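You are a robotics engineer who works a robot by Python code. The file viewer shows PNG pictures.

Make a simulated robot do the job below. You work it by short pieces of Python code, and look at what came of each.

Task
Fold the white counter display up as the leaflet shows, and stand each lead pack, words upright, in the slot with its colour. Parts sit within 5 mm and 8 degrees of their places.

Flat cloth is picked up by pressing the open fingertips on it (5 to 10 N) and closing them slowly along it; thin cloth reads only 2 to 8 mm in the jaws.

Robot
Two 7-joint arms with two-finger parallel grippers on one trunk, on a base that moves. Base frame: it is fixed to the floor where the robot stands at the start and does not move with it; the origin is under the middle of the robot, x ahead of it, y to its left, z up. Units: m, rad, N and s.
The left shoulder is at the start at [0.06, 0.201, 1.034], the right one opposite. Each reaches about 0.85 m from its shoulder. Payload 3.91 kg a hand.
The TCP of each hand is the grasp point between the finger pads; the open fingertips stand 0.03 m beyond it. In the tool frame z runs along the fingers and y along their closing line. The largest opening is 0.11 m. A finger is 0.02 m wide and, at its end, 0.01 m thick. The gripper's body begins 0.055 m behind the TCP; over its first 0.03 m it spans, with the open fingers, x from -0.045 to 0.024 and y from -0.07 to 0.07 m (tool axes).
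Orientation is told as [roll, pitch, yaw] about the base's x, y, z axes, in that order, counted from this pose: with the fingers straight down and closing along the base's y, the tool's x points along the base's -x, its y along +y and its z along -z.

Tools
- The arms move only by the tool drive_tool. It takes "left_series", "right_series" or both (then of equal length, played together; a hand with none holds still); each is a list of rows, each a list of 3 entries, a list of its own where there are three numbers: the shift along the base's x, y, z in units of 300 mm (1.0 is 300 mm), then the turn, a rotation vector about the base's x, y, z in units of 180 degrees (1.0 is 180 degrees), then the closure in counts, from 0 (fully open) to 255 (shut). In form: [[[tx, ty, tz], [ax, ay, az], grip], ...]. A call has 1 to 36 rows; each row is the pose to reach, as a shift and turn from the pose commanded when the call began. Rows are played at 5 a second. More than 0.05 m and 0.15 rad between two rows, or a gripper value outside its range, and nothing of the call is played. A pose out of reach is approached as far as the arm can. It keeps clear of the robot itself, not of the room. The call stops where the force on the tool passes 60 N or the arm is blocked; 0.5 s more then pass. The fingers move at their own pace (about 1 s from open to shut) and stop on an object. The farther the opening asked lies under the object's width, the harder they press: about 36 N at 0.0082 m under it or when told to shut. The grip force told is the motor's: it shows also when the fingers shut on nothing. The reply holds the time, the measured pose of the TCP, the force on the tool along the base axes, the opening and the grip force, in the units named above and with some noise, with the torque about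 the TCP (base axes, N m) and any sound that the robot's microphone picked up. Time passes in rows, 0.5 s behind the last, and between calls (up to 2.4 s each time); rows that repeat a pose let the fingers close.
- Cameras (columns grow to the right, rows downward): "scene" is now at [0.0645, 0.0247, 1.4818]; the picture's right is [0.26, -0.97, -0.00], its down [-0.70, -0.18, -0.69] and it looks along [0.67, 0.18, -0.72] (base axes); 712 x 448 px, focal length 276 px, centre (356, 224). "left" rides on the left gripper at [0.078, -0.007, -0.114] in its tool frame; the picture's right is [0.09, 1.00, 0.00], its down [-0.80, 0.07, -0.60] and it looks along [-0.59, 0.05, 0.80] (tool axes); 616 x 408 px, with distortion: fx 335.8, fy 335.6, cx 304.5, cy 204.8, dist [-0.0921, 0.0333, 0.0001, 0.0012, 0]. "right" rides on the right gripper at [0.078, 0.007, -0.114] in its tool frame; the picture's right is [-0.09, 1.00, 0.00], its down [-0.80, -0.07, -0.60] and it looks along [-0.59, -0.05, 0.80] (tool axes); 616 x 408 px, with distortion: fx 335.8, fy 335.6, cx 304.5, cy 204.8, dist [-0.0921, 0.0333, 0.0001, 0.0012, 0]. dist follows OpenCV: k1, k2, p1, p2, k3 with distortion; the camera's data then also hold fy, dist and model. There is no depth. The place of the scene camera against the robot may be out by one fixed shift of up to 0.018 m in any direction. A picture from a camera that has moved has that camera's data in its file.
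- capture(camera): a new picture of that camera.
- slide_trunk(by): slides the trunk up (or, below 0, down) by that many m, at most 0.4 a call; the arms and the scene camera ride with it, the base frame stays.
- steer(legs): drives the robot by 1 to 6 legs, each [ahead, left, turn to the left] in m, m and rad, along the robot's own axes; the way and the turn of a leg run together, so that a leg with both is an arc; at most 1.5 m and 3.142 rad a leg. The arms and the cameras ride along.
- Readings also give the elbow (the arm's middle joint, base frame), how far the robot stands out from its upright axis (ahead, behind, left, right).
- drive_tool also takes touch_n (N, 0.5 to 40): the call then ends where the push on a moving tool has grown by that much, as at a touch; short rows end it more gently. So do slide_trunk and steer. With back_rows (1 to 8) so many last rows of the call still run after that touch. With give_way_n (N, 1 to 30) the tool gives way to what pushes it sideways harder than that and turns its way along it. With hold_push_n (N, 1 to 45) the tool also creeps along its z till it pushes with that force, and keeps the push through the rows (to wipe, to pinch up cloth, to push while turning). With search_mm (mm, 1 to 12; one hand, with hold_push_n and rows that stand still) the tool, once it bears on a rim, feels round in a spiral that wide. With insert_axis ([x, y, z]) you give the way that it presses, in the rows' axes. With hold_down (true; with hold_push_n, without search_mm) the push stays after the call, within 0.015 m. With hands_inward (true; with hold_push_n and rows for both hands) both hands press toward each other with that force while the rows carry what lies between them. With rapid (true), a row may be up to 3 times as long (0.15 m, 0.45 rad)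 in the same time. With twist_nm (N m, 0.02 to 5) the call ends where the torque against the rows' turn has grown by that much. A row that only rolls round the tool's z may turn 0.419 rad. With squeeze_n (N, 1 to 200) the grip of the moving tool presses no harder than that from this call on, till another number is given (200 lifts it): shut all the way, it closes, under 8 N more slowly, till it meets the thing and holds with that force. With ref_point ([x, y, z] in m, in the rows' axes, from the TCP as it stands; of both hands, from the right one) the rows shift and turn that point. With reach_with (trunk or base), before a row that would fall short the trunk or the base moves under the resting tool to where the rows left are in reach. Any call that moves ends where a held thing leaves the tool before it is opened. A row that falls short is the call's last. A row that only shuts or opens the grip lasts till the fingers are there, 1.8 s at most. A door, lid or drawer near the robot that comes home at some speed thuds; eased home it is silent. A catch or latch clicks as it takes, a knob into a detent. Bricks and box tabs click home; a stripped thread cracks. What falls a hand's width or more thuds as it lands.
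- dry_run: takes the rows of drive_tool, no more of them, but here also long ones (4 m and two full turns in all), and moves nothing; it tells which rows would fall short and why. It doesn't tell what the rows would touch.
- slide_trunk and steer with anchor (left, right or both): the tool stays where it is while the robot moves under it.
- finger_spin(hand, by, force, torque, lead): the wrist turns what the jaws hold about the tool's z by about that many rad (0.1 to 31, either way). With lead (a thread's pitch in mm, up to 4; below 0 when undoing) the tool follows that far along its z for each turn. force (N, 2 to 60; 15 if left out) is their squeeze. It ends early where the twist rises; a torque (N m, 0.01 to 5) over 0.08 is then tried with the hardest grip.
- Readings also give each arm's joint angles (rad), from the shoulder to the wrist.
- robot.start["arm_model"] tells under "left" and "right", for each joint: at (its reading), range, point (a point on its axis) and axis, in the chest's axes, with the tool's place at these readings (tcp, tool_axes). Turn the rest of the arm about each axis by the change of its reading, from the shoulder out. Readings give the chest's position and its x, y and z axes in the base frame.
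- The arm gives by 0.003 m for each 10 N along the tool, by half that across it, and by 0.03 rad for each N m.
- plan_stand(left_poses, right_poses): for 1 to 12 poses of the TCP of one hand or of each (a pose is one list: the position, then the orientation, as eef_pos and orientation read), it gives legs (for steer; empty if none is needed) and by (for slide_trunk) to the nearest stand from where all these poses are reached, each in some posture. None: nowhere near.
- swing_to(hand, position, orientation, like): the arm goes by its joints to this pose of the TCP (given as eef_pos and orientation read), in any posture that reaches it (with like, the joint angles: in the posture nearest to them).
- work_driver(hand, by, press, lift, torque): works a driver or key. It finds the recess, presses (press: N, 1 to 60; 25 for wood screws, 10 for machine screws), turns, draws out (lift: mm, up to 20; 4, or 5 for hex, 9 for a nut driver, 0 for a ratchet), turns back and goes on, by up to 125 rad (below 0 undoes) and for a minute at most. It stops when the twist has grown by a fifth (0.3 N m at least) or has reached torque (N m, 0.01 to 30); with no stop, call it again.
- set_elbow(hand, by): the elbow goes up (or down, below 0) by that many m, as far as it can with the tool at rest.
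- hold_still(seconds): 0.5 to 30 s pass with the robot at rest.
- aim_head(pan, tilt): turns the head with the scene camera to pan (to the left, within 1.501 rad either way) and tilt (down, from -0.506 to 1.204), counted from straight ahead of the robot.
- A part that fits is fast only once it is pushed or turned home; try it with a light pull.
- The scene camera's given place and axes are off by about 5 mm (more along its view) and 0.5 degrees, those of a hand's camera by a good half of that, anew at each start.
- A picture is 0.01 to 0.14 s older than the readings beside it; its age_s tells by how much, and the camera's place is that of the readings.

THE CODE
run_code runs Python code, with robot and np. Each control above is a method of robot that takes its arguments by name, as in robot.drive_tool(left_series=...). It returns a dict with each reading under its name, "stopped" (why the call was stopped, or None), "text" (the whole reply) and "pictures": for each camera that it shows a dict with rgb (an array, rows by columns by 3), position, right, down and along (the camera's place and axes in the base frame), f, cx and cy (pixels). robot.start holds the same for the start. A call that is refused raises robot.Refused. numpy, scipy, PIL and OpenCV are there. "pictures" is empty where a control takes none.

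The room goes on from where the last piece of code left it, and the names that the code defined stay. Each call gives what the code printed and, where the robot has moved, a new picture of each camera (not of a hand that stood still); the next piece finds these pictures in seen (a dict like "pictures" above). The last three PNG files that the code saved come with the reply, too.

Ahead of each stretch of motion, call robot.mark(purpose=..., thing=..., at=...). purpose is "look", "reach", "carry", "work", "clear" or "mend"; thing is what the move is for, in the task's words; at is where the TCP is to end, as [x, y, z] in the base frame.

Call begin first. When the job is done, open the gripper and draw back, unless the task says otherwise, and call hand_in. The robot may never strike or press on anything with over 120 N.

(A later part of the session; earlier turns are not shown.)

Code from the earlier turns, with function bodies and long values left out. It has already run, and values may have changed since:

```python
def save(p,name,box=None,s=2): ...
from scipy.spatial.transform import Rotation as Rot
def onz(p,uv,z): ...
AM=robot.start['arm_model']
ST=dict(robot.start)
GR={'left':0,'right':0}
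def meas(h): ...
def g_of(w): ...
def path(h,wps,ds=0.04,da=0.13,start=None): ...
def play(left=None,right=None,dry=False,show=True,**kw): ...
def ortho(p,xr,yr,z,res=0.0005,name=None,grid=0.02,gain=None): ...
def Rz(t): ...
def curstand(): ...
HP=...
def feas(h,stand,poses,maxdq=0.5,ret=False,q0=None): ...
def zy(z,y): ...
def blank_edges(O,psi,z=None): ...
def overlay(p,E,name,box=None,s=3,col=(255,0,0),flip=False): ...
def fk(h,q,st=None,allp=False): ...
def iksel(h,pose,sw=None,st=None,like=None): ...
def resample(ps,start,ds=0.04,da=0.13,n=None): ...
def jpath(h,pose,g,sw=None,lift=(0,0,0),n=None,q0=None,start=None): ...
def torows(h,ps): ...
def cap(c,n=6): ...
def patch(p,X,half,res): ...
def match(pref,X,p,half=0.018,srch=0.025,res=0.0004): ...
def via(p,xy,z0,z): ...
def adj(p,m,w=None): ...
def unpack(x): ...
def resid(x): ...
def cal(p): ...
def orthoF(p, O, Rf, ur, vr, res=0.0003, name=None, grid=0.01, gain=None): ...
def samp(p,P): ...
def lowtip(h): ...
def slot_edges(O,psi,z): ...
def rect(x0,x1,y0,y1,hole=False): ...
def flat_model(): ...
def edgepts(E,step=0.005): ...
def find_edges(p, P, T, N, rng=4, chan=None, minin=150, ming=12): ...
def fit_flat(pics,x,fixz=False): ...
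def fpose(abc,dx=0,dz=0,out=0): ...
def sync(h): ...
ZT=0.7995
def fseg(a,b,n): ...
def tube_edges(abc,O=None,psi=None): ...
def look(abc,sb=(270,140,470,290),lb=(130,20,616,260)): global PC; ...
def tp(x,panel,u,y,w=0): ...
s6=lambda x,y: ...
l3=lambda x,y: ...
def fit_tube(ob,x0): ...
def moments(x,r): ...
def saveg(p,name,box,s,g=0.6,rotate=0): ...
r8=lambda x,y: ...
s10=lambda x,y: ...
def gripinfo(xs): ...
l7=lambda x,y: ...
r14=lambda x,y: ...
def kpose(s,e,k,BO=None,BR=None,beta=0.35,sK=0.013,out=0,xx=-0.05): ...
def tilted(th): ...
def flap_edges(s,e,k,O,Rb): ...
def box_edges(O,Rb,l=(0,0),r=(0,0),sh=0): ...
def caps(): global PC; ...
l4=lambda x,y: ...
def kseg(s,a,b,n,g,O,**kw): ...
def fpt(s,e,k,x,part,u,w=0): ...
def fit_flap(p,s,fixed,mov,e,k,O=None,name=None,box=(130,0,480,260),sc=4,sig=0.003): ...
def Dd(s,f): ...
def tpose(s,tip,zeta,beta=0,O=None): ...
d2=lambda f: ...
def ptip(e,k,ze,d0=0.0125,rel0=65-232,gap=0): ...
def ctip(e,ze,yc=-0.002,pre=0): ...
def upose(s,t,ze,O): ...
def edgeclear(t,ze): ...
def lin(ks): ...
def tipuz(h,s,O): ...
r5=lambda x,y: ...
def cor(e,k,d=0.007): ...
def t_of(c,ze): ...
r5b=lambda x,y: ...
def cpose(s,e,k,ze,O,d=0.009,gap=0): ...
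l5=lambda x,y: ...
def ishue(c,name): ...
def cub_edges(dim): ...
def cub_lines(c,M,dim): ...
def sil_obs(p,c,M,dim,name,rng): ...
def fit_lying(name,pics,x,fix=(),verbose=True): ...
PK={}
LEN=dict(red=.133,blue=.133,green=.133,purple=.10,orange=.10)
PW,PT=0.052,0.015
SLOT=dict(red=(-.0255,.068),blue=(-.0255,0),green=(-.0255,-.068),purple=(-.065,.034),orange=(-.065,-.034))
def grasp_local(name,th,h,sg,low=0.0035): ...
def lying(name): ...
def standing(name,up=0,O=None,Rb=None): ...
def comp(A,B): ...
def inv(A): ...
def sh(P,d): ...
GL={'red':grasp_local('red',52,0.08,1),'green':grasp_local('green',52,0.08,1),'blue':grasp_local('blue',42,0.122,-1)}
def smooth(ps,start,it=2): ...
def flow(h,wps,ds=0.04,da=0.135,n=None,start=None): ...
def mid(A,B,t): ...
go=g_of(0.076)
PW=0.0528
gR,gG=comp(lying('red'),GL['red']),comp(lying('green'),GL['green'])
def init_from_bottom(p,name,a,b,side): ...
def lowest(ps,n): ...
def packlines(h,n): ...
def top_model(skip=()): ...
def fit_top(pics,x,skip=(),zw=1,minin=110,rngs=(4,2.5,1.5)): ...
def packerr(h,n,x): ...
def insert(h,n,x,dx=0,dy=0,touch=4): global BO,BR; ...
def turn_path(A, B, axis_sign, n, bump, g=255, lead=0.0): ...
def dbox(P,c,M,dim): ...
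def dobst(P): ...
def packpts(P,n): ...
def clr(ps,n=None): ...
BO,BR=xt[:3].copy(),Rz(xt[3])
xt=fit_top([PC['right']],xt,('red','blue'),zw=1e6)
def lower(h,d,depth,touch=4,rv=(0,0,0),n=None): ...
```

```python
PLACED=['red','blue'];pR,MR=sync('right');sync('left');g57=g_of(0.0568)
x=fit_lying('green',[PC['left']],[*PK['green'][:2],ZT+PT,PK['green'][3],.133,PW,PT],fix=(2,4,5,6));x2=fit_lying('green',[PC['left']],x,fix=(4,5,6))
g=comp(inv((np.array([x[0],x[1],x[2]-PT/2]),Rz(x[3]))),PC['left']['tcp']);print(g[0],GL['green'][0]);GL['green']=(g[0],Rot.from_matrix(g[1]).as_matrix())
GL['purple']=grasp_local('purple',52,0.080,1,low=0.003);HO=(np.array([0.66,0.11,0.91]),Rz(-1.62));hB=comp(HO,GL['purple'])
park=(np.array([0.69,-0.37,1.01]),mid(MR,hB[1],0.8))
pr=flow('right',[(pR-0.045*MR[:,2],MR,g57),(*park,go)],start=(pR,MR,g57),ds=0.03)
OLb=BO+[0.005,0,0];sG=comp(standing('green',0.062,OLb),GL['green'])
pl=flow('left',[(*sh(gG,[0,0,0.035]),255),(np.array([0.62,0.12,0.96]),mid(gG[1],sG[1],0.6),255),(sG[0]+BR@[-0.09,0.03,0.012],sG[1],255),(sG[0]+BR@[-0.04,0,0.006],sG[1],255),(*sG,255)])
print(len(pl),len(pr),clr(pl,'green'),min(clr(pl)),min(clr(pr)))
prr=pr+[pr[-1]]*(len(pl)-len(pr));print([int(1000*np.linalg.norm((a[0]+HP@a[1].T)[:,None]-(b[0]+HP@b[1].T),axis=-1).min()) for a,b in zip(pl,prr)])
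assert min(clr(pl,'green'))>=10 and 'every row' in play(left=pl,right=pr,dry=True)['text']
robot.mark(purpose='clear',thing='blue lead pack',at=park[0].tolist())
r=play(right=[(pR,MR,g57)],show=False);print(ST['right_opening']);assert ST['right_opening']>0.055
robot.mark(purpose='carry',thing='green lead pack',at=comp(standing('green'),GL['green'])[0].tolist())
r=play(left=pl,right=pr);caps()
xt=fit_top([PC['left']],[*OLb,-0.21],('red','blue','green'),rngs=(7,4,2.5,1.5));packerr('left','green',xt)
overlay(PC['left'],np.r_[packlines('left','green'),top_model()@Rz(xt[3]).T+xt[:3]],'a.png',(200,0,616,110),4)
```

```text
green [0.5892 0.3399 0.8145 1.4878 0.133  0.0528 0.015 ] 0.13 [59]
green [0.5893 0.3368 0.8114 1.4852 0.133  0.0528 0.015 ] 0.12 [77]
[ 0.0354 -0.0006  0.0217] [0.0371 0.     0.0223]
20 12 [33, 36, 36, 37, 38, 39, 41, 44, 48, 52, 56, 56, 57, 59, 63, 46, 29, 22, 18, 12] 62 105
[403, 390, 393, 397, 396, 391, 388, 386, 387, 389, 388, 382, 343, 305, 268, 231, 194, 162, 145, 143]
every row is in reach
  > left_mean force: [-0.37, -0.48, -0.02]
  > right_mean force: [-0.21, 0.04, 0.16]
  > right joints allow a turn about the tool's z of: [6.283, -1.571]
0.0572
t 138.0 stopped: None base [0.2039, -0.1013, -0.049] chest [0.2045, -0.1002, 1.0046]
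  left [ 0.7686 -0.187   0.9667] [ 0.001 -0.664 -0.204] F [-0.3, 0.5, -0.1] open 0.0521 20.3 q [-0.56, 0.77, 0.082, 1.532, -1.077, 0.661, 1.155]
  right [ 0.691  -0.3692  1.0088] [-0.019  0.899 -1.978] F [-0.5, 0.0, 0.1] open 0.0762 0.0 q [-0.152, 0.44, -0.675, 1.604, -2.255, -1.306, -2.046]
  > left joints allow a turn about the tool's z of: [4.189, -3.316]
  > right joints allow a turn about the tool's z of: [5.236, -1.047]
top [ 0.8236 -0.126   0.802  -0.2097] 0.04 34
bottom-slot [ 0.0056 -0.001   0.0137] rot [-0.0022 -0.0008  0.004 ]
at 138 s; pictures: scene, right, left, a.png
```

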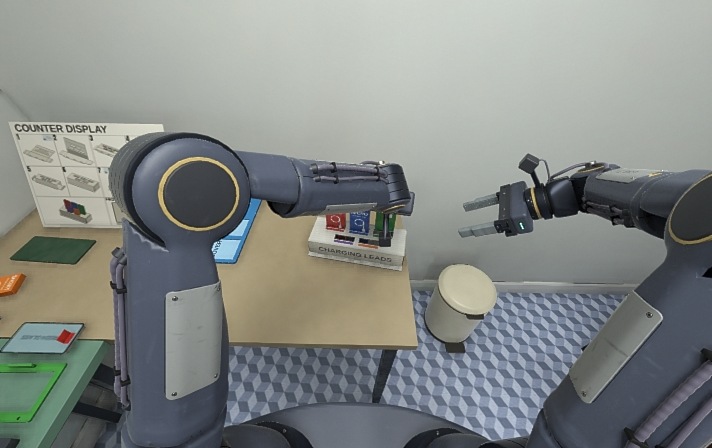

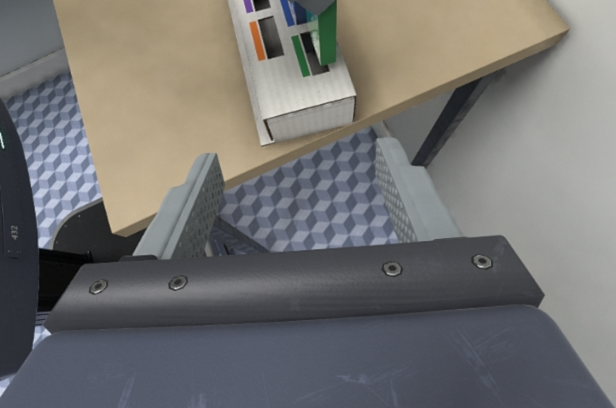

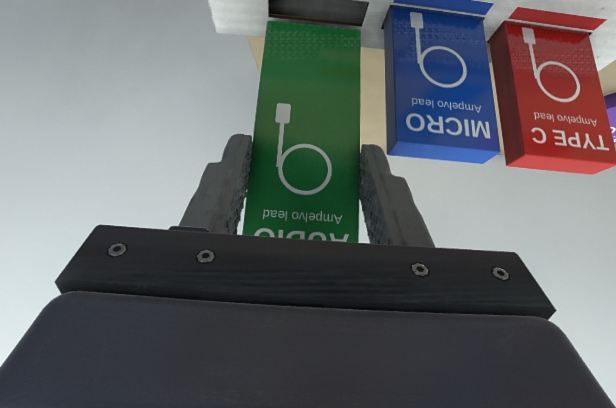

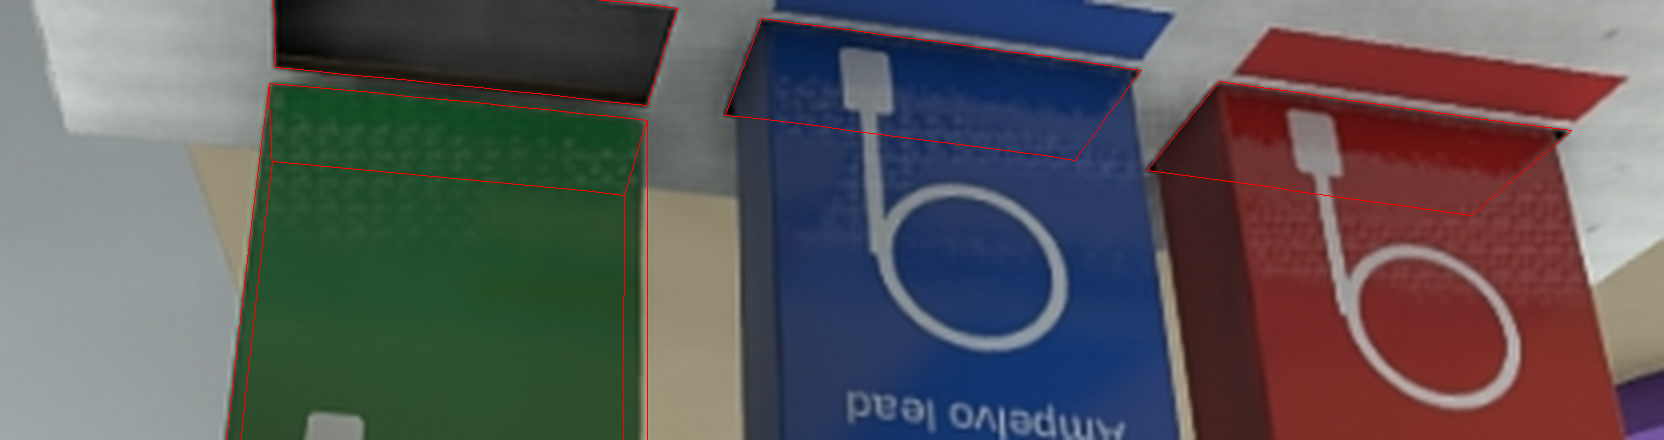

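```python
xr=fit_top([PC['right']],[*BO,-0.21],('red','blue','green'),rngs=(5,3,2,1.5),zw=1000)
Ein=(packlines('left','green')-xt[:3])@Rz(xt[3])
overlay(PC['right'],np.r_[Ein,top_model()]@Rz(xr[3]).T+xr[:3],'a.png',(240,0,370,100),10);saveg(PC['right'],'b.png',(280,20,360,90),14,0.7)
```

```text
top [ 0.8213 -0.1283  0.8016 -0.2111] 0.13 89
at 138 s; pictures: a.png, b.png
```

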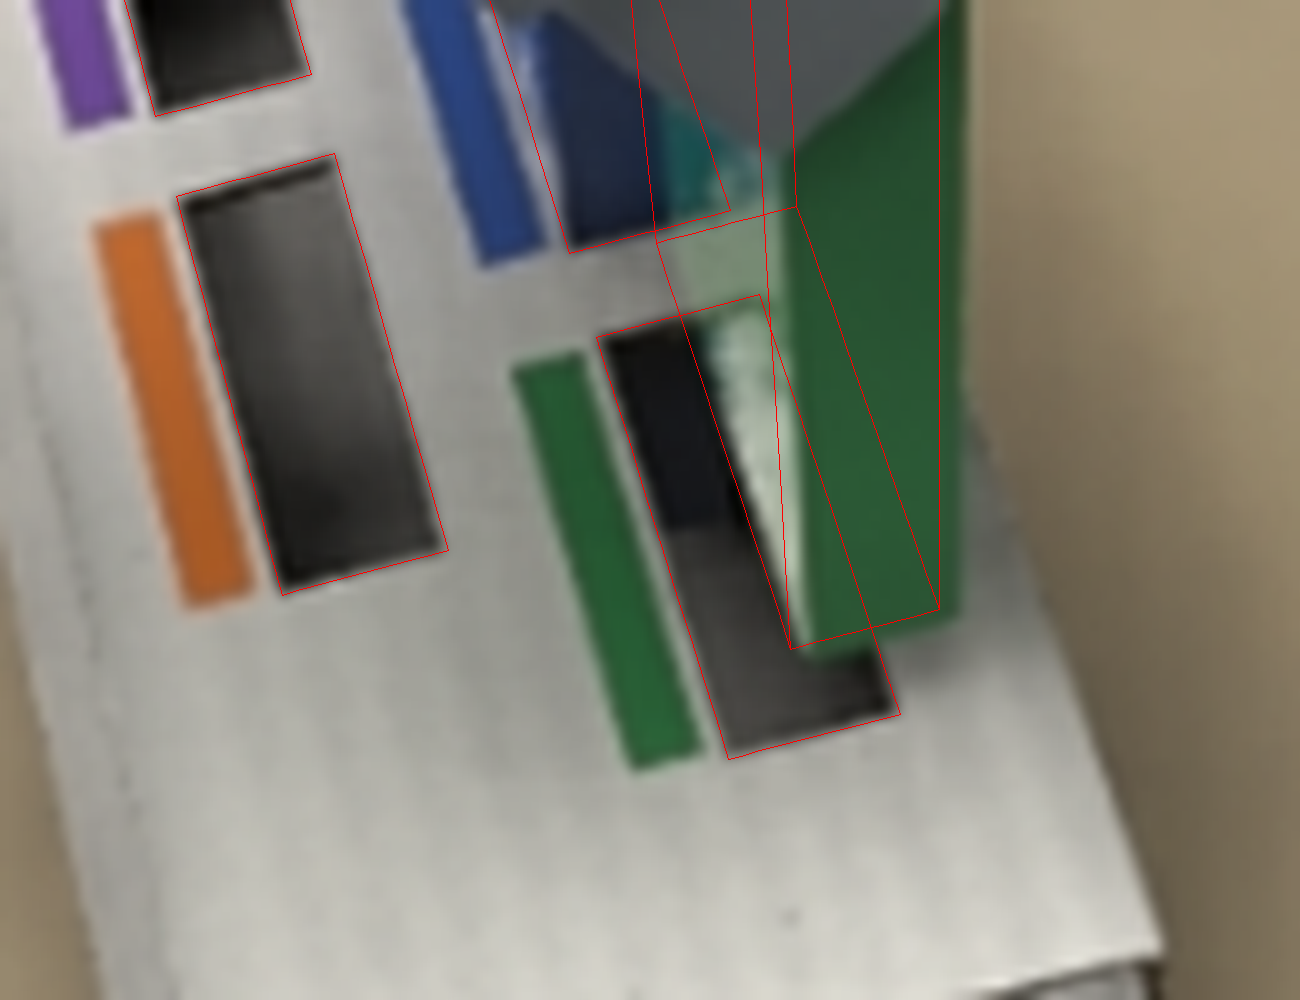

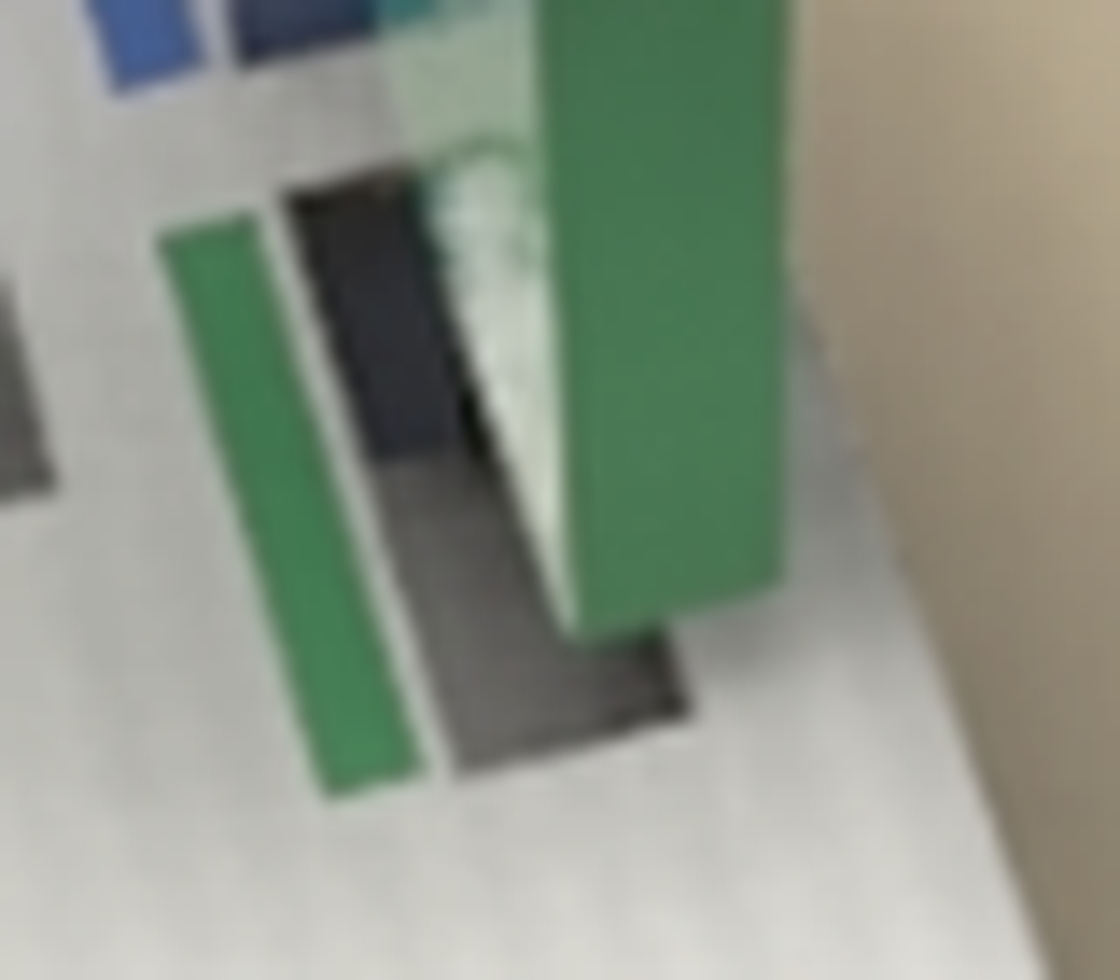

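```python
GL['green']=(GL['green'][0]+[0.0018,0.0002,0.0018],GL['green'][1]);BO,BR=xt[:3].copy(),Rz(xt[3]);b=packerr('left','green',xt)
p0,M0=sync('left');p1=p0-BR@[b[0],b[1]+0.0001,b[2]-0.003]
r=play(left=[(p0+(p1-p0)*[0.8,0.8,0.4],M0,255),(p1,M0,255)],show=False);caps()
xt=fit_top([PC['left']],xt,('red','blue','green'));b=packerr('left','green',xt);xr=fit_top([PC['right']],xr,('red','blue','green'),zw=1000)
Ein=(packlines('left','green')-xt[:3])@Rz(xt[3])
overlay(PC['right'],np.r_[Ein,top_model()]@Rz(xr[3]).T+xr[:3],'a.png',(280,20,360,90),12);overlay(PC['left'],np.r_[packlines('left','green'),top_model()@Rz(xt[3]).T+xt[:3]],'b.png',(250,0,400,50),10)
```

```text
bottom-slot [ 0.0074 -0.0012  0.0119] rot [-0.0022 -0.0008  0.004 ]
  > left joints allow a turn about the tool's z of: [4.189, -3.316]
top [ 0.8234 -0.1265  0.7993 -0.2102] 0.1 56
bottom-slot [0.0001 0.0003 0.0049] rot [-0.0018 -0.0008  0.0042]
top [ 0.8214 -0.1282  0.8015 -0.2129] 0.08 69
at 139 s; pictures: scene, left, a.png, b.png
```

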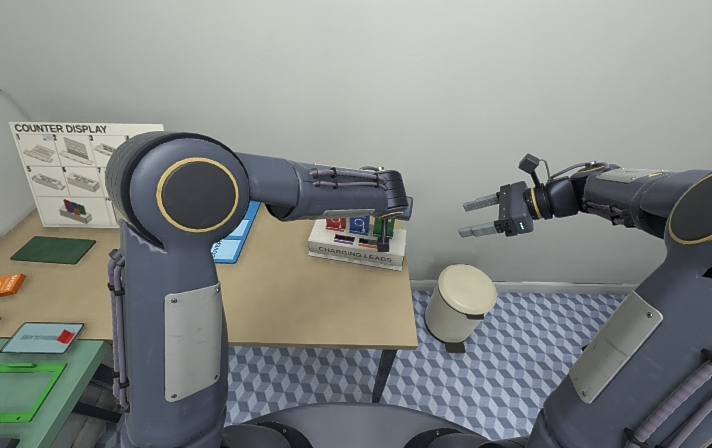

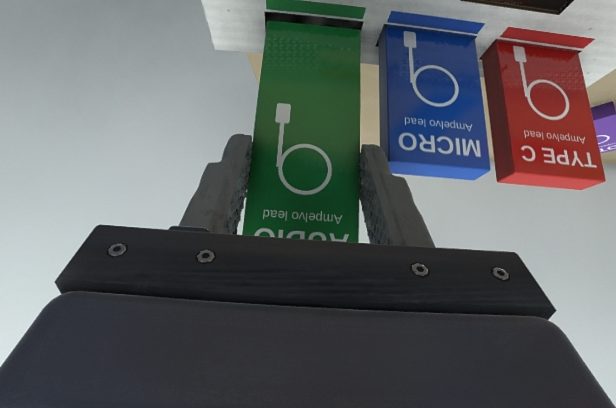

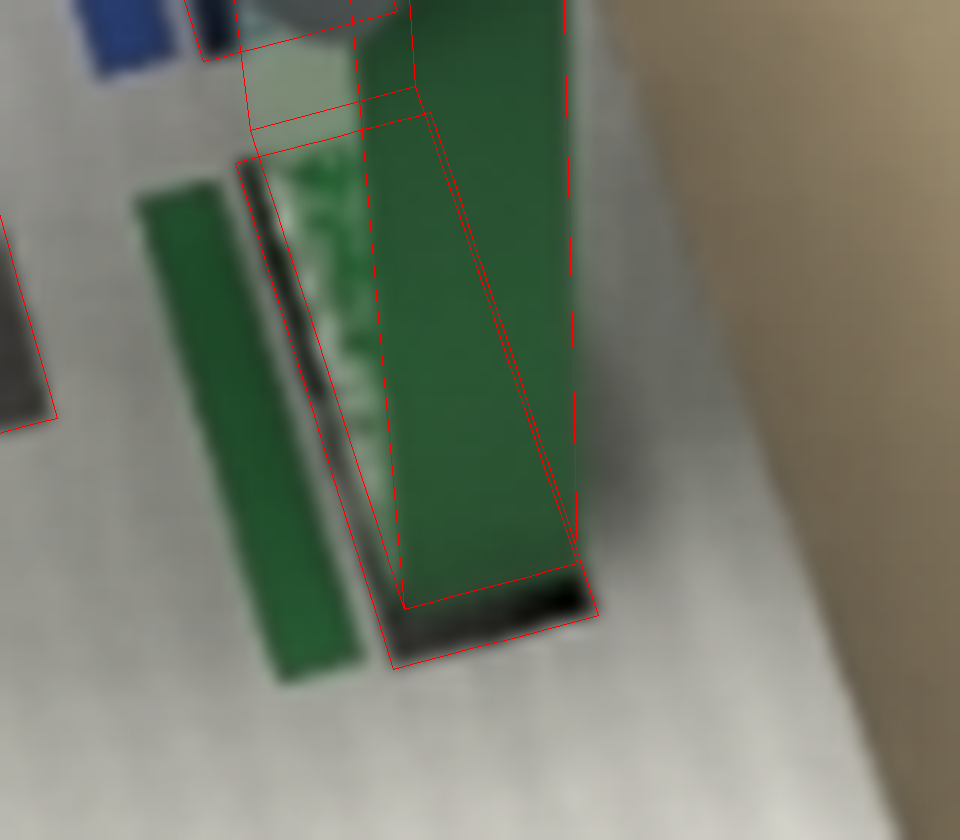

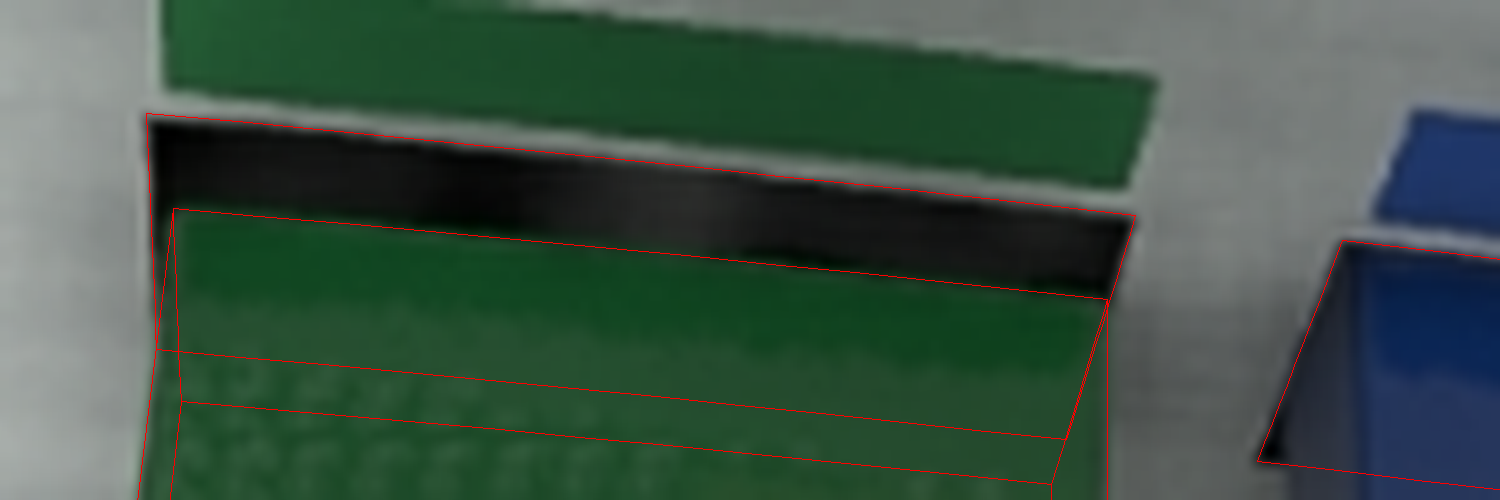

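```python
import inspect
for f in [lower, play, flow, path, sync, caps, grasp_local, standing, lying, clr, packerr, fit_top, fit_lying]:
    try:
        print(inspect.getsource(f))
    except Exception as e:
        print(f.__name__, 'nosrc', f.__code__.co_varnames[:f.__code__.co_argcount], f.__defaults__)
print(PLACED, g57, go, GR)
print({k:v for k,v in PK.items()})
print({k:v for k,v in GL.items()})
caps()
save(PC['left']['rgb'],'l.png') if False else None
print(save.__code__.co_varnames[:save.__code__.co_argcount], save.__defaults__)
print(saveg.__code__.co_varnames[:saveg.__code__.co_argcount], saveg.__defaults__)
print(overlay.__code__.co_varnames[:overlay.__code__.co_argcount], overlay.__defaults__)
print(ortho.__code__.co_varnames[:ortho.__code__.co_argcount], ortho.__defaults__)
```

```text
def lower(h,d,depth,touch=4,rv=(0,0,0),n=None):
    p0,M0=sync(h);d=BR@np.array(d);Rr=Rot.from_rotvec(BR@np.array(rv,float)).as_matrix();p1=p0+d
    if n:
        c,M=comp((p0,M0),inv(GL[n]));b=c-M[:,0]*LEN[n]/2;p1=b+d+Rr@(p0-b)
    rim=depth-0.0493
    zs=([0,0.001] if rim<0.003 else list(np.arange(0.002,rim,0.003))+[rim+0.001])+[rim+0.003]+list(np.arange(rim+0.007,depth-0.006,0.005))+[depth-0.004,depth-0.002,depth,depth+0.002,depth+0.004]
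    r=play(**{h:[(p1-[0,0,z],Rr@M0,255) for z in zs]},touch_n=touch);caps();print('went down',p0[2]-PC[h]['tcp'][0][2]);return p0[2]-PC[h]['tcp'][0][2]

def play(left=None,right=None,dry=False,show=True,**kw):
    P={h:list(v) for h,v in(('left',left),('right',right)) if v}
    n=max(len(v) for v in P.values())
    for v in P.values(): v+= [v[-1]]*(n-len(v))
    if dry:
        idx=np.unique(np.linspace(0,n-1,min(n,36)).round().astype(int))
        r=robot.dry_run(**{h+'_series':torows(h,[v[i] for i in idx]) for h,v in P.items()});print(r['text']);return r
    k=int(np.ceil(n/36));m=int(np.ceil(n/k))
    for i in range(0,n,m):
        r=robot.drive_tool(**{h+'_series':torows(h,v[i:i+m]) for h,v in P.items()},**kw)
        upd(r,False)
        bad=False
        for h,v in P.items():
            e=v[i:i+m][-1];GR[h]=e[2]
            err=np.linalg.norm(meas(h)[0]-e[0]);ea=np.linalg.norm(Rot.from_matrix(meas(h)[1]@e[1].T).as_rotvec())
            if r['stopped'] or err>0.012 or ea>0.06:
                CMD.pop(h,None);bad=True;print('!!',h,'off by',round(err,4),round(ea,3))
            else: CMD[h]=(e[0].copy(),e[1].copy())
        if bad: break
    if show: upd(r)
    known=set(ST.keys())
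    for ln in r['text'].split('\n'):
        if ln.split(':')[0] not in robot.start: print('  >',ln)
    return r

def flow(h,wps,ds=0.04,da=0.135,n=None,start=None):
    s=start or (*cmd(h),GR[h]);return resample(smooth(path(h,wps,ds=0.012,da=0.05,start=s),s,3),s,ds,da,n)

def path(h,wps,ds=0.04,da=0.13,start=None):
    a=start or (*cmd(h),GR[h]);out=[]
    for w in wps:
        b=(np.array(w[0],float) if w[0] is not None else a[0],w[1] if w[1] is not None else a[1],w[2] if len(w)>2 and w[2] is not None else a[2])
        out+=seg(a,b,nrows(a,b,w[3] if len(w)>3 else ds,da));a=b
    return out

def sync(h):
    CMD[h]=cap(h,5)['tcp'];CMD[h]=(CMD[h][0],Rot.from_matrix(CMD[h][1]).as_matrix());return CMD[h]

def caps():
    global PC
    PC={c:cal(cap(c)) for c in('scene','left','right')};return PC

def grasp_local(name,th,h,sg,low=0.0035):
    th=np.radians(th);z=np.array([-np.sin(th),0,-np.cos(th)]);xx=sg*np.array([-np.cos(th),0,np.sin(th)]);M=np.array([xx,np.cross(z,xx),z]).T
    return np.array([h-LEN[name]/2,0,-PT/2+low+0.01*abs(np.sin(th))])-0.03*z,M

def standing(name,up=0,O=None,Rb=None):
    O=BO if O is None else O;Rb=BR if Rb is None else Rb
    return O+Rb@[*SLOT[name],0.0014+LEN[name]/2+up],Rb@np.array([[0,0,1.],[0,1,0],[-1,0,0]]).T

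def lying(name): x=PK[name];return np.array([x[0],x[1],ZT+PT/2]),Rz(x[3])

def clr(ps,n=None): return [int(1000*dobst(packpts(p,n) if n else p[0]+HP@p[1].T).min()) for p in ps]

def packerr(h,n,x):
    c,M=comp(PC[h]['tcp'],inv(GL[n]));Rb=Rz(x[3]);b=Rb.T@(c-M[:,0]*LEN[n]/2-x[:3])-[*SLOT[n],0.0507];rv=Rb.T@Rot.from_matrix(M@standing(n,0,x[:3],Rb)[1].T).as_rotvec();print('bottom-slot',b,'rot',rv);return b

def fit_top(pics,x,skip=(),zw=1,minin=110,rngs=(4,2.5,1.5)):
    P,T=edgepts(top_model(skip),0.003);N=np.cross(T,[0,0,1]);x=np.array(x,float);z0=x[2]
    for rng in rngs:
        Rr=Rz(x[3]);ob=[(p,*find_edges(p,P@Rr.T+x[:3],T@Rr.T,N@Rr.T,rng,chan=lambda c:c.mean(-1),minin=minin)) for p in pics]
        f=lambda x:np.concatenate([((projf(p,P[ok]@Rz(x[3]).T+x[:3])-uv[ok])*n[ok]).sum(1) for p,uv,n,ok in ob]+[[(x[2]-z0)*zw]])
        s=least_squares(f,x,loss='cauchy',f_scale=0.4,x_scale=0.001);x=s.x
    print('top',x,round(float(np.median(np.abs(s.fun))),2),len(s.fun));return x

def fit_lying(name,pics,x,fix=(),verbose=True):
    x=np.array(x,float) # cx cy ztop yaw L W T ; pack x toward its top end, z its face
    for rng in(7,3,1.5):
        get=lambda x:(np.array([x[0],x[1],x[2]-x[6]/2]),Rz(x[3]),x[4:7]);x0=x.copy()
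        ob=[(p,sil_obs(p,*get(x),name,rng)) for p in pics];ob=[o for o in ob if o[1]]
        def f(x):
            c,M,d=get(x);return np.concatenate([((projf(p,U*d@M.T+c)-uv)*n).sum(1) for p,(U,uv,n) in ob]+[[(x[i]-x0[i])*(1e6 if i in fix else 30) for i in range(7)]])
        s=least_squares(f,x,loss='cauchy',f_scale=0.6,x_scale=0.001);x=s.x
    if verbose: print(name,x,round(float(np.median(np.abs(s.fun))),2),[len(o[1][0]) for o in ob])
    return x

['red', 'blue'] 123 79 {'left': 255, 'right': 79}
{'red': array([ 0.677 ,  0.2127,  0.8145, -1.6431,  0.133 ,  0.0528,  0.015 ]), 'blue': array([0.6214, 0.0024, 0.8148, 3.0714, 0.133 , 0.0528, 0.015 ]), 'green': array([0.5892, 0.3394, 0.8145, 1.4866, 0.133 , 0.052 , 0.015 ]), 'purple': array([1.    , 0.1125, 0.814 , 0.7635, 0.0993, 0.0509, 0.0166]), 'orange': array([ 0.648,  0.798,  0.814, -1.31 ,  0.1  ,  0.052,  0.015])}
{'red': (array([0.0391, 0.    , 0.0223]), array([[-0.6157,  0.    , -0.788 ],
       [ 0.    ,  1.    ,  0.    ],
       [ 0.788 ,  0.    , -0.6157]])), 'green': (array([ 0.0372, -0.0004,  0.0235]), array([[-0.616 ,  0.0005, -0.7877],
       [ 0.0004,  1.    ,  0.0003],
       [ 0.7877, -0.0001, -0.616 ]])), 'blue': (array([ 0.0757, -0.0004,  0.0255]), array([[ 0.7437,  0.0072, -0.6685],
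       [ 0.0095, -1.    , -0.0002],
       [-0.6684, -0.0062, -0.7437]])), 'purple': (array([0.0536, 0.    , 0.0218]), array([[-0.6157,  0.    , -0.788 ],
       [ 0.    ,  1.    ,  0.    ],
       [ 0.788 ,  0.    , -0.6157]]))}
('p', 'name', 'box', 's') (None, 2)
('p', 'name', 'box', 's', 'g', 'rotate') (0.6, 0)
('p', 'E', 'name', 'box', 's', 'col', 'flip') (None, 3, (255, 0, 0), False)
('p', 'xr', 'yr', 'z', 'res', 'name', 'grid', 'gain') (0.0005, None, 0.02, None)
at 139 s; pictures: none, as the robot has not moved
```

```python
p0,M0=meas('left')
robot.mark(purpose='carry',thing='green lead pack',at=[float(p0[0]),float(p0[1]),float(p0[2]-0.054)])
d=lower('left',[-0.0002,-0.0003,0],0.054)
```

```text
!! left off by 0.005 0.002
t 142.2 stopped: stopped in row 15 (left hand): the force on the tool changed by as much as was asked; the commanded pose now lies on the row's line, as far along as the tool got base [0.2039, -0.1013, -0.049] chest [0.2044, -0.1003, 1.0045]
  left [ 0.7602 -0.1829  0.9055] [ 0.001 -0.664 -0.206] F [-0.2, 0.0, 0.1] open 0.0521 20.1 q [-0.607, 0.852, -0.038, 1.62, -1.223, 0.513, 1.37]
  right [ 0.6909 -0.3694  1.0088] [-0.017  0.897 -1.98 ] F [-1.2, 0.6, -0.1] open 0.0762 0.1 q [-0.152, 0.44, -0.675, 1.604, -2.255, -1.307, -2.046]
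  > left joints allow a turn about the tool's z of: [4.363, -3.491]
  > stopped in row 15 (left hand): the force on the tool changed by as much as was asked; the commanded pose now lies on the row's line, as far along as the tool got
went down 0.05197392577732718
at 142 s; pictures: scene, left
```

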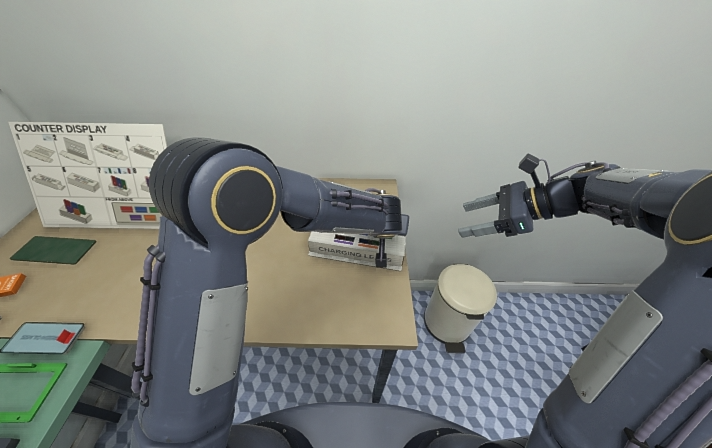

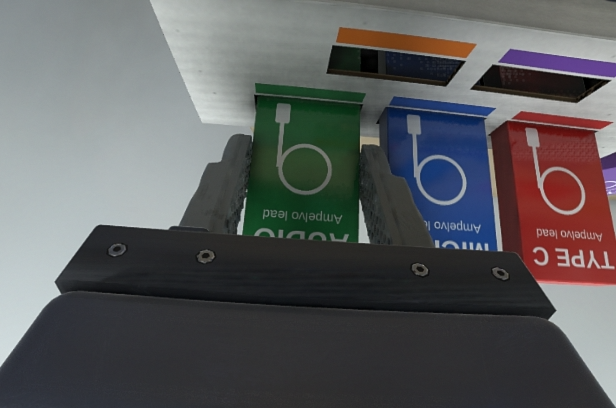

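```python
saveg(PC['right'],'r.png',None,2)
print(HO, hB if 'hB' in globals() else None)
```

```text
(array([0.66, 0.11, 0.91]), array([[-0.0492,  0.9988,  0.    ],
       [-0.9988, -0.0492,  0.    ],
       [ 0.    ,  0.    ,  1.    ]])) (array([0.6574, 0.0564, 0.9318]), array([[ 0.0303,  0.9988,  0.0388],
       [ 0.6149, -0.0492,  0.7871],
       [ 0.788 ,  0.    , -0.6157]]))
at 142 s; pictures: r.png
```

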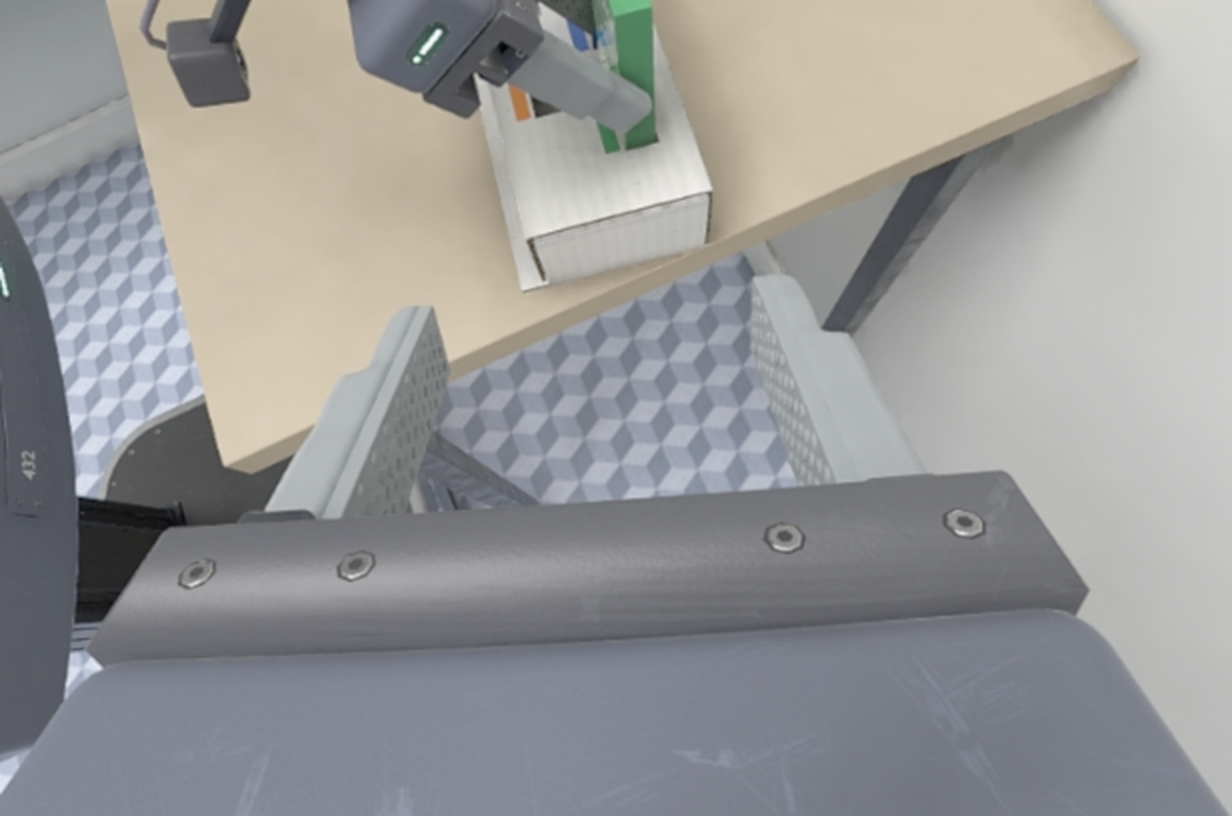

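```python
print({k:(np.round(v,3).tolist() if isinstance(v,(list,np.ndarray)) else v) for k,v in ST.items() if k not in('pictures','text','arm_model')})
print(BO,BR,SLOT)
GLp=grasp_local('purple',-35,0.038,1)
print('GLp',GLp)
Ap=comp(lying('purple'),GLp);print(Ap)
GL['orange']=grasp_local('orange',52,0.078,1)
Ao=comp(lying('orange'),GL['orange']);print(Ao)
Ip=comp(standing('purple'),GL['purple']);Io=comp(standing('orange'),GL['orange'])
up=lambda P,z:(P[0]+[0,0,z],P[1])
back=lambda P,d:(P[0]-P[1][:,2]*d,P[1])
hA=comp(HO,GLp)
import time
t0=time.time()
for bx in(0.22,0.26,0.29):
  for by in(0.08,0.12,0.15):
    for yaw in(-0.15,-0.05,0.1):
      st=[bx,by,yaw,1.004]
      v=[feas('left',st,[back(Ap,0.06),Ap]),feas('left',st,[hA]),feas('right',st,[back(hB,0.06),hB]),feas('right',st,[up(Ip,0.07),Ip]),feas('left',st,[back(Ao,0.06),Ao]),feas('left',st,[up(Io,0.07),Io])]
      print(st,np.round(v,2),round(min(v),2))
print(time.time()-t0)
```

```text
{'stopped': "stopped in row 15 (left hand): the force on the tool changed by as much as was asked; the commanded pose now lies on the row's line, as far along as the tool got", 'time_s': 142.2, 'left_eef_pos': [0.76, -0.183, 0.906], 'left_orientation': [0.001, -0.664, -0.206], 'left_contact_force': [-0.2, 0.0, 0.1], 'left_torque': [-0.03, -0.01, 0.03], 'left_opening': 0.0521, 'left_grasp_force': 20.1, 'left_joint angles': [-0.607, 0.852, -0.038, 1.62, -1.223, 0.513, 1.37], 'left_elbow': [0.479, 0.03, 1.262], 'right_eef_pos': [0.691, -0.369, 1.009], 'right_orientation': [-0.017, 0.897, -1.98], 'right_contact_force': [-1.2, 0.6, -0.1], 'right_torque': [0.01, 0.02, 0.0], 'right_opening': 0.0762, 'right_grasp_force': 0.1, 'right_joint angles': [-0.152, 0.44, -0.675, 1.604, -2.255, -1.307, -2.046], 'right_elbow': [0.392, -0.394, 1.303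], 'trunk travel left (down, up)': [-0.449, 0.141], 'robot x, y, heading': [0.204, -0.101, -0.049], 'stands out': [0.592, 0.287, 0.297, 0.461], 'chest position': [0.204, -0.1, 1.004], 'chest axes': [[0.999, -0.047, -0.002], [0.047, 0.999, 0.001], [0.002, -0.001, 1.0]], 'head pan, tilt': [0.03, 0.822], "left joints allow a turn about the tool's z of": [4.363, -3.491], "right joints allow a turn about the tool's z of": [5.236, -1.047], 'stopped in row 6 (left hand)': "the force on the tool changed by as much as was asked; the commanded pose now lies on the row's line, as far along as the tool got", 'left_still pressing with': 15, 'left_mean force': [-0.37, -0.48, -0.02], 'right_mean force': [-0.21, 0.04, 0.16], 'heard': 'click, click, click', 'right_still pressing with': 18, 'stopped in row 5 (right hand)': "the force on the tool changed by as much as was asked; the commanded pose now lies on the row's line, as far along as the tool got", 'stopped in row 15 (right hand)': "the force on the tool changed by as much as was asked; the commanded pose now lies on the row's line, as far along as the tool got", 'stopped in row 16 (right hand)': "the force on the tool changed by as much as was asked; the commanded pose now lies on the row's line, as far along as the tool got", 'stopped in row 15 (left hand)': "the force on the tool changed by as much as was asked; the commanded pose now lies on the row's line, as far along as the tool got"}
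[ 0.8236 -0.126   0.802 ] [[ 0.9781  0.2082  0.    ]
 [-0.2082  0.9781  0.    ]
 [ 0.      0.      1.    ]] {'red': (-0.0255, 0.068), 'blue': (-0.0255, 0), 'green': (-0.0255, -0.068), 'purple': (-0.065, 0.034), 'orange': (-0.065, -0.034)}
GLp (array([-0.0292,  0.    ,  0.0263]), array([[-0.8192,  0.    ,  0.5736],
       [ 0.    ,  1.    ,  0.    ],
       [-0.5736,  0.    , -0.8192]]))
(array([0.9789, 0.0923, 0.8333]), array([[-0.5918, -0.6915,  0.4144],
       [-0.5664,  0.7224,  0.3966],
       [-0.5736,  0.    , -0.8192]]))
(array([0.6613, 0.7481, 0.8293]), array([[-0.1587,  0.9662, -0.2032],
       [ 0.5948,  0.2579,  0.7614],
       [ 0.788 ,  0.    , -0.6157]]))
[0.22, 0.08, -0.15, 1.004] [0.3  0.73 0.86 0.79 0.96 1.05] 0.3
[0.22, 0.08, -0.05, 1.004] [-9.    0.81  0.78  0.71  0.96  0.99] -9
[0.22, 0.08, 0.1, 1.004] [-9.    0.92  0.67  0.6   0.96  0.89] -9
[0.22, 0.12, -0.15, 1.004] [-9.    0.75  0.86  0.77  0.96  0.96] -9
[0.22, 0.12, -0.05, 1.004] [-9.    0.82  0.78  0.69  0.96  0.89] -9
[0.22, 0.12, 0.1, 1.004] [-9.    0.94  0.67  0.58  0.96  0.79] -9
[0.22, 0.15, -0.15, 1.004] [-9.    0.77  0.87  0.76  0.96  0.88] -9
[0.22, 0.15, -0.05, 1.004] [-9.    0.84  0.79  0.68  0.96  0.81] -9
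[0.22, 0.15, 0.1, 1.004] [-9.    0.97  0.68  0.57  0.96  0.71] -9
[0.26, 0.08, -0.15, 1.004] [0.72 0.59 0.71 0.65 0.96 1.09] 0.59
[0.26, 0.08, -0.05, 1.004] [0.52 0.66 0.63 0.57 0.96 1.03] 0.52
[0.26, 0.08, 0.1, 1.004] [-9.    0.77  0.52  0.46  0.96  0.95] -9
[0.26, 0.12, -0.15, 1.004] [0.55 0.61 0.71 0.62 0.96 1.  ] 0.55
[0.26, 0.12, -0.05, 1.004] [0.25 0.68 0.63 0.55 0.96 0.94] 0.25
[0.26, 0.12, 0.1, 1.004] [-9.    0.79  0.53  0.44  0.96  0.86] -9
[0.26, 0.15, -0.15, 1.004] [0.36 0.63 0.72 0.61 0.92 0.93] 0.36
[0.26, 0.15, -0.05, 1.004] [-9.    0.7   0.64  0.54  0.96  0.86] -9
[0.26, 0.15, 0.1, 1.004] [-9.    0.82  0.54  0.44  0.96  0.78] -9
[0.29, 0.08, -0.15, 1.004] [0.83 0.49 0.6  0.54 0.96 1.05] 0.49
[0.29, 0.08, -0.05, 1.004] [0.73 0.56 0.53 0.47 0.96 1.06] 0.47
[0.29, 0.08, 0.1, 1.004] [0.47 0.66 0.42 0.37 0.96 0.99] 0.37
[0.29, 0.12, -0.15, 1.004] [0.75 0.51 0.6  0.52 0.88 1.02] 0.51
[0.29, 0.12, -0.05, 1.004] [0.6  0.57 0.53 0.44 0.93 0.97] 0.44
[0.29, 0.12, 0.1, 1.004] [0.13 0.68 0.43 0.34 0.96 0.89] 0.13
[0.29, 0.15, -0.15, 1.004] [0.65 0.53 0.61 0.51 0.82 0.95] 0.51
[0.29, 0.15, -0.05, 1.004] [0.43 0.6  0.54 0.44 0.87 0.9 ] 0.43
[0.29, 0.15, 0.1, 1.004] [-9.    0.71  0.44  0.34  0.96  0.82] -9
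0.7735214233398438
at 142 s; pictures: none, as the robot has not moved
```

```python
print(onz(PC['scene'],(415,348),ZT),onz(PC['scene'],(247,344),ZT),onz(PC['scene'],(110,340),ZT))
for st in([0.24,0.02,-0.1,1.004],[0.25,0.03,-0.1,1.004],[0.26,0.04,-0.12,1.004],[0.26,0.04,-0.049,1.004]):
  for th in(-25,-30,-35):
    G=grasp_local('purple',th,0.040,1);A=comp(lying('purple'),G);hA=comp(HO,G)
    car=[up(A,0.05)]+[p[:2] for p in turn_path(up(A,0.08),hA,0,18,[0,0.05,0])]
    print(st,th,'clr',clr([A,up(A,0.05),back(A,0.04)]),'feas',np.round([feas('left',st,[up(A,0.06),A]),feas('left',st,car),feas('left',st,[back(Ao,0.06),Ao]),feas('left',st,[up(Io,0.07),Io])],2))
st=[0.25,0.03,-0.1,1.004]
R0=meas('right');b0=curstand();dR=Rz(st[2]-b0[2]);R1=(dR@(R0[0]-[b0[0],b0[1],0])+[st[0],st[1],0],dR@R0[1]);print(R1)
for sgn in(0,1,-1):
  ps=[R1]+[p[:2] for p in turn_path(R1,back(hB,0.06),0,8,[0,0,0])]+[hB]+[p[:2] for p in turn_path(hB,up(Ip,0.07),sgn,30,[0,0,0.02])]+[Ip]
  s,Q=feas('right',st,ps,ret=True,q0=np.array(ST['right_joint angles']));print(sgn,s)
  if s>0: print(np.round(Q[::4],2))
print(np.array(AM['right']['range']))
```

```text
[ 0.4882 -0.2404  0.7995] [0.5022 0.1331 0.7995] [0.5153 0.4407 0.7995]
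[0.24, 0.02, -0.1, 1.004] -25 clr [39, 62, 41] feas [0.42 0.44 0.96 1.01]
[0.24, 0.02, -0.1, 1.004] -30 clr [26, 47, 22] feas [0.54 0.55 0.96 1.01]
[0.24, 0.02, -0.1, 1.004] -35 clr [15, 33, 11] feas [0.63 0.64 0.96 1.01]
[0.25, 0.03, -0.1, 1.004] -25 clr [39, 62, 41] feas [0.51 0.52 0.96 1.01]
[0.25, 0.03, -0.1, 1.004] -30 clr [26, 47, 22] feas [0.61 0.62 0.96 1.01]
[0.25, 0.03, -0.1, 1.004] -35 clr [15, 33, 11] feas [0.69 0.66 0.96 1.01]
[0.26, 0.04, -0.12, 1.004] -25 clr [39, 62, 41] feas [0.62 0.63 0.96 1.  ]
[0.26, 0.04, -0.12, 1.004] -30 clr [26, 47, 22] feas [0.7  0.62 0.96 1.  ]
[0.26, 0.04, -0.12, 1.004] -35 clr [15, 33, 11] feas [0.77 0.61 0.96 1.  ]
[0.26, 0.04, -0.049, 1.004] -25 clr [39, 62, 41] feas [0.46 0.47 0.96 1.06]
[0.26, 0.04, -0.049, 1.004] -30 clr [26, 47, 22] feas [0.56 0.57 0.96 1.06]
[0.26, 0.04, -0.049, 1.004] -35 clr [15, 33, 11] feas [0.64 0.65 0.96 1.06]
(array([ 0.7221, -0.2636,  1.0088]), array([[ 0.2771,  0.9017,  0.3318],
       [ 0.559 , -0.4322,  0.7076],
       [ 0.7815, -0.0106, -0.6239]]))
0 0.014041164122166272
[[ -0.2    0.47  -0.75   1.6   -2.22  -1.33  -2.07   0.  ]
 [ -0.56   0.48  -0.81   1.84  -2.15  -1.19  -2.15   0.  ]
 [ -0.75   0.58  -0.66   1.93  -2.02  -1.05  -2.18   0.  ]
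 [ -0.81   0.63  -0.59   1.92  -1.98  -0.85  -2.31   0.  ]
 [ -0.81   0.54  -0.53   1.92  -2.19  -0.68  -2.34   4.  ]
 [ -0.96   0.54  -0.69   1.92  -2.29  -0.62  -2.45   0.  ]
 [ -1.08   0.56  -0.81   1.92  -2.4   -0.55  -2.55  -4.  ]
 [ -1.18   0.6   -0.91   1.92  -2.55  -0.48  -2.61  -8.  ]
 [ -1.29   0.69  -1.05   1.91  -2.59  -0.45  -2.76 -16.  ]
 [ -1.36   0.8   -1.16   1.9   -2.64  -0.42  -2.89 -24.  ]
 [ -1.22   0.93  -0.99   1.96  -2.85  -0.16  -2.8  -24.  ]]
1 -9.0
-1 0.014041164122166272
[[ -0.2    0.47  -0.75   1.6   -2.22  -1.33  -2.07   0.  ]
 [ -0.56   0.48  -0.81   1.84  -2.15  -1.19  -2.15   0.  ]
 [ -0.75   0.58  -0.66   1.93  -2.02  -1.05  -2.18   0.  ]
 [ -0.81   0.63  -0.59   1.92  -1.98  -0.85  -2.31   0.  ]
 [ -0.81   0.54  -0.53   1.92  -2.19  -0.68  -2.34   4.  ]
 [ -0.96   0.54  -0.69   1.92  -2.29  -0.62  -2.45   0.  ]
 [ -1.08   0.56  -0.81   1.92  -2.4   -0.55  -2.55  -4.  ]
 [ -1.18   0.6   -0.91   1.92  -2.55  -0.48  -2.61  -8.  ]
 [ -1.29   0.69  -1.05   1.91  -2.59  -0.45  -2.76 -16.  ]
 [ -1.36   0.8   -1.16   1.9   -2.64  -0.42  -2.89 -24.  ]
 [ -1.22   0.93  -0.99   1.96  -2.85  -0.16  -2.8  -24.  ]]
[[-2.2515  2.2515]
 [-1.4661  2.0595]
 [-2.5656  2.5656]
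 [ 0.0349  2.6529]
 [-2.8623  2.8623]
 [-2.0071  2.0071]
 [-3.002   3.002 ]]
at 142 s; pictures: none, as the robot has not moved
```

```python
print(HP.min(0),HP.max(0))
PL0=list(PLACED);PLACED=['red','blue','green']
qR=np.array(ST['right_joint angles']);qL=np.array(ST['left_joint angles'])
def ride(P,st):
    b0=curstand();dR=Rz(st[2]-b0[2]);return (dR@(P[0]-[b0[0],b0[1],0])+[st[0],st[1],0],dR@P[1])
HO=(np.array([0.74,0.13,0.92]),Rz(1.35))
for st in([0.25,0.03,-0.049,1.004],[0.25,0.08,0.0,1.004],[0.25,0.08,0.05,1.004],[0.24,0.10,0.08,1.004],[0.26,0.10,0.05,1.004]):
  for th in(-30,-35,-40):
    G=grasp_local('purple',th,0.040,-1);A=comp(lying('purple'),G);hA=comp(HO,G);hB=comp(HO,GL['purple'])
    R1=ride(meas('right'),st)
    ps=[R1]+[p[:2] for p in turn_path(R1,up(A,0.15),0,8,[0,0,0])]+[up(A,0.08),A,up(A,0.08)]+[p[:2] for p in turn_path(up(A,0.10),hA,0,8,[0,0.03,0])]
    L1=ride(up(back(meas('left'),0.05),0.06),st)
    pl=[L1]+[p[:2] for p in turn_path(L1,back(hB,0.06),0,12,[0,0,0])]+[hB]+[p[:2] for p in turn_path(hB,up(Ip,0.07),0,14,[0,0,0.02])]+[Ip]
    print(st,th,'clr',min(clr(ps)),clr([A,up(A,0.05),back(A,0.04),hA]),'feas',np.round([feas('right',st,ps,q0=qR),feas('left',st,pl,q0=qL),feas('left',st,[back(Ao,0.06),Ao]),feas('left',st,[up(Io,0.07),Io])],2))
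```

```text
[-0.045 -0.07  -0.145] [ 0.1    0.07  -0.055]
Traceback (most recent call last):
  File "code98", line 10, in <module>
    R1=ride(meas('right'),st)
            ~~~~^^^^^^^^^
  File "code8", line 5, in meas
    def meas(h): return np.array(ST[h+'_eef_pos'],float),ori2R(ST[h+'_orientation'])
                                                         ~~~~~^^^^^^^^^^^^^^^^^^^^^^
  File "code5", line 4, in ori2R
    def ori2R(o): return Rot.from_euler('xyz',o).as_matrix()@R0
                         ~~~~~~~~~~~~~~~~~~~~~~~~~~~~~~~~~~~^~~
ValueError: setting an array element with a sequence. The requested array has an inhomogeneous shape after 2 dimensions. The detected shape was (2, 3) + inhomogeneous part.
at 142 s; pictures: none, as the robot has not moved
```

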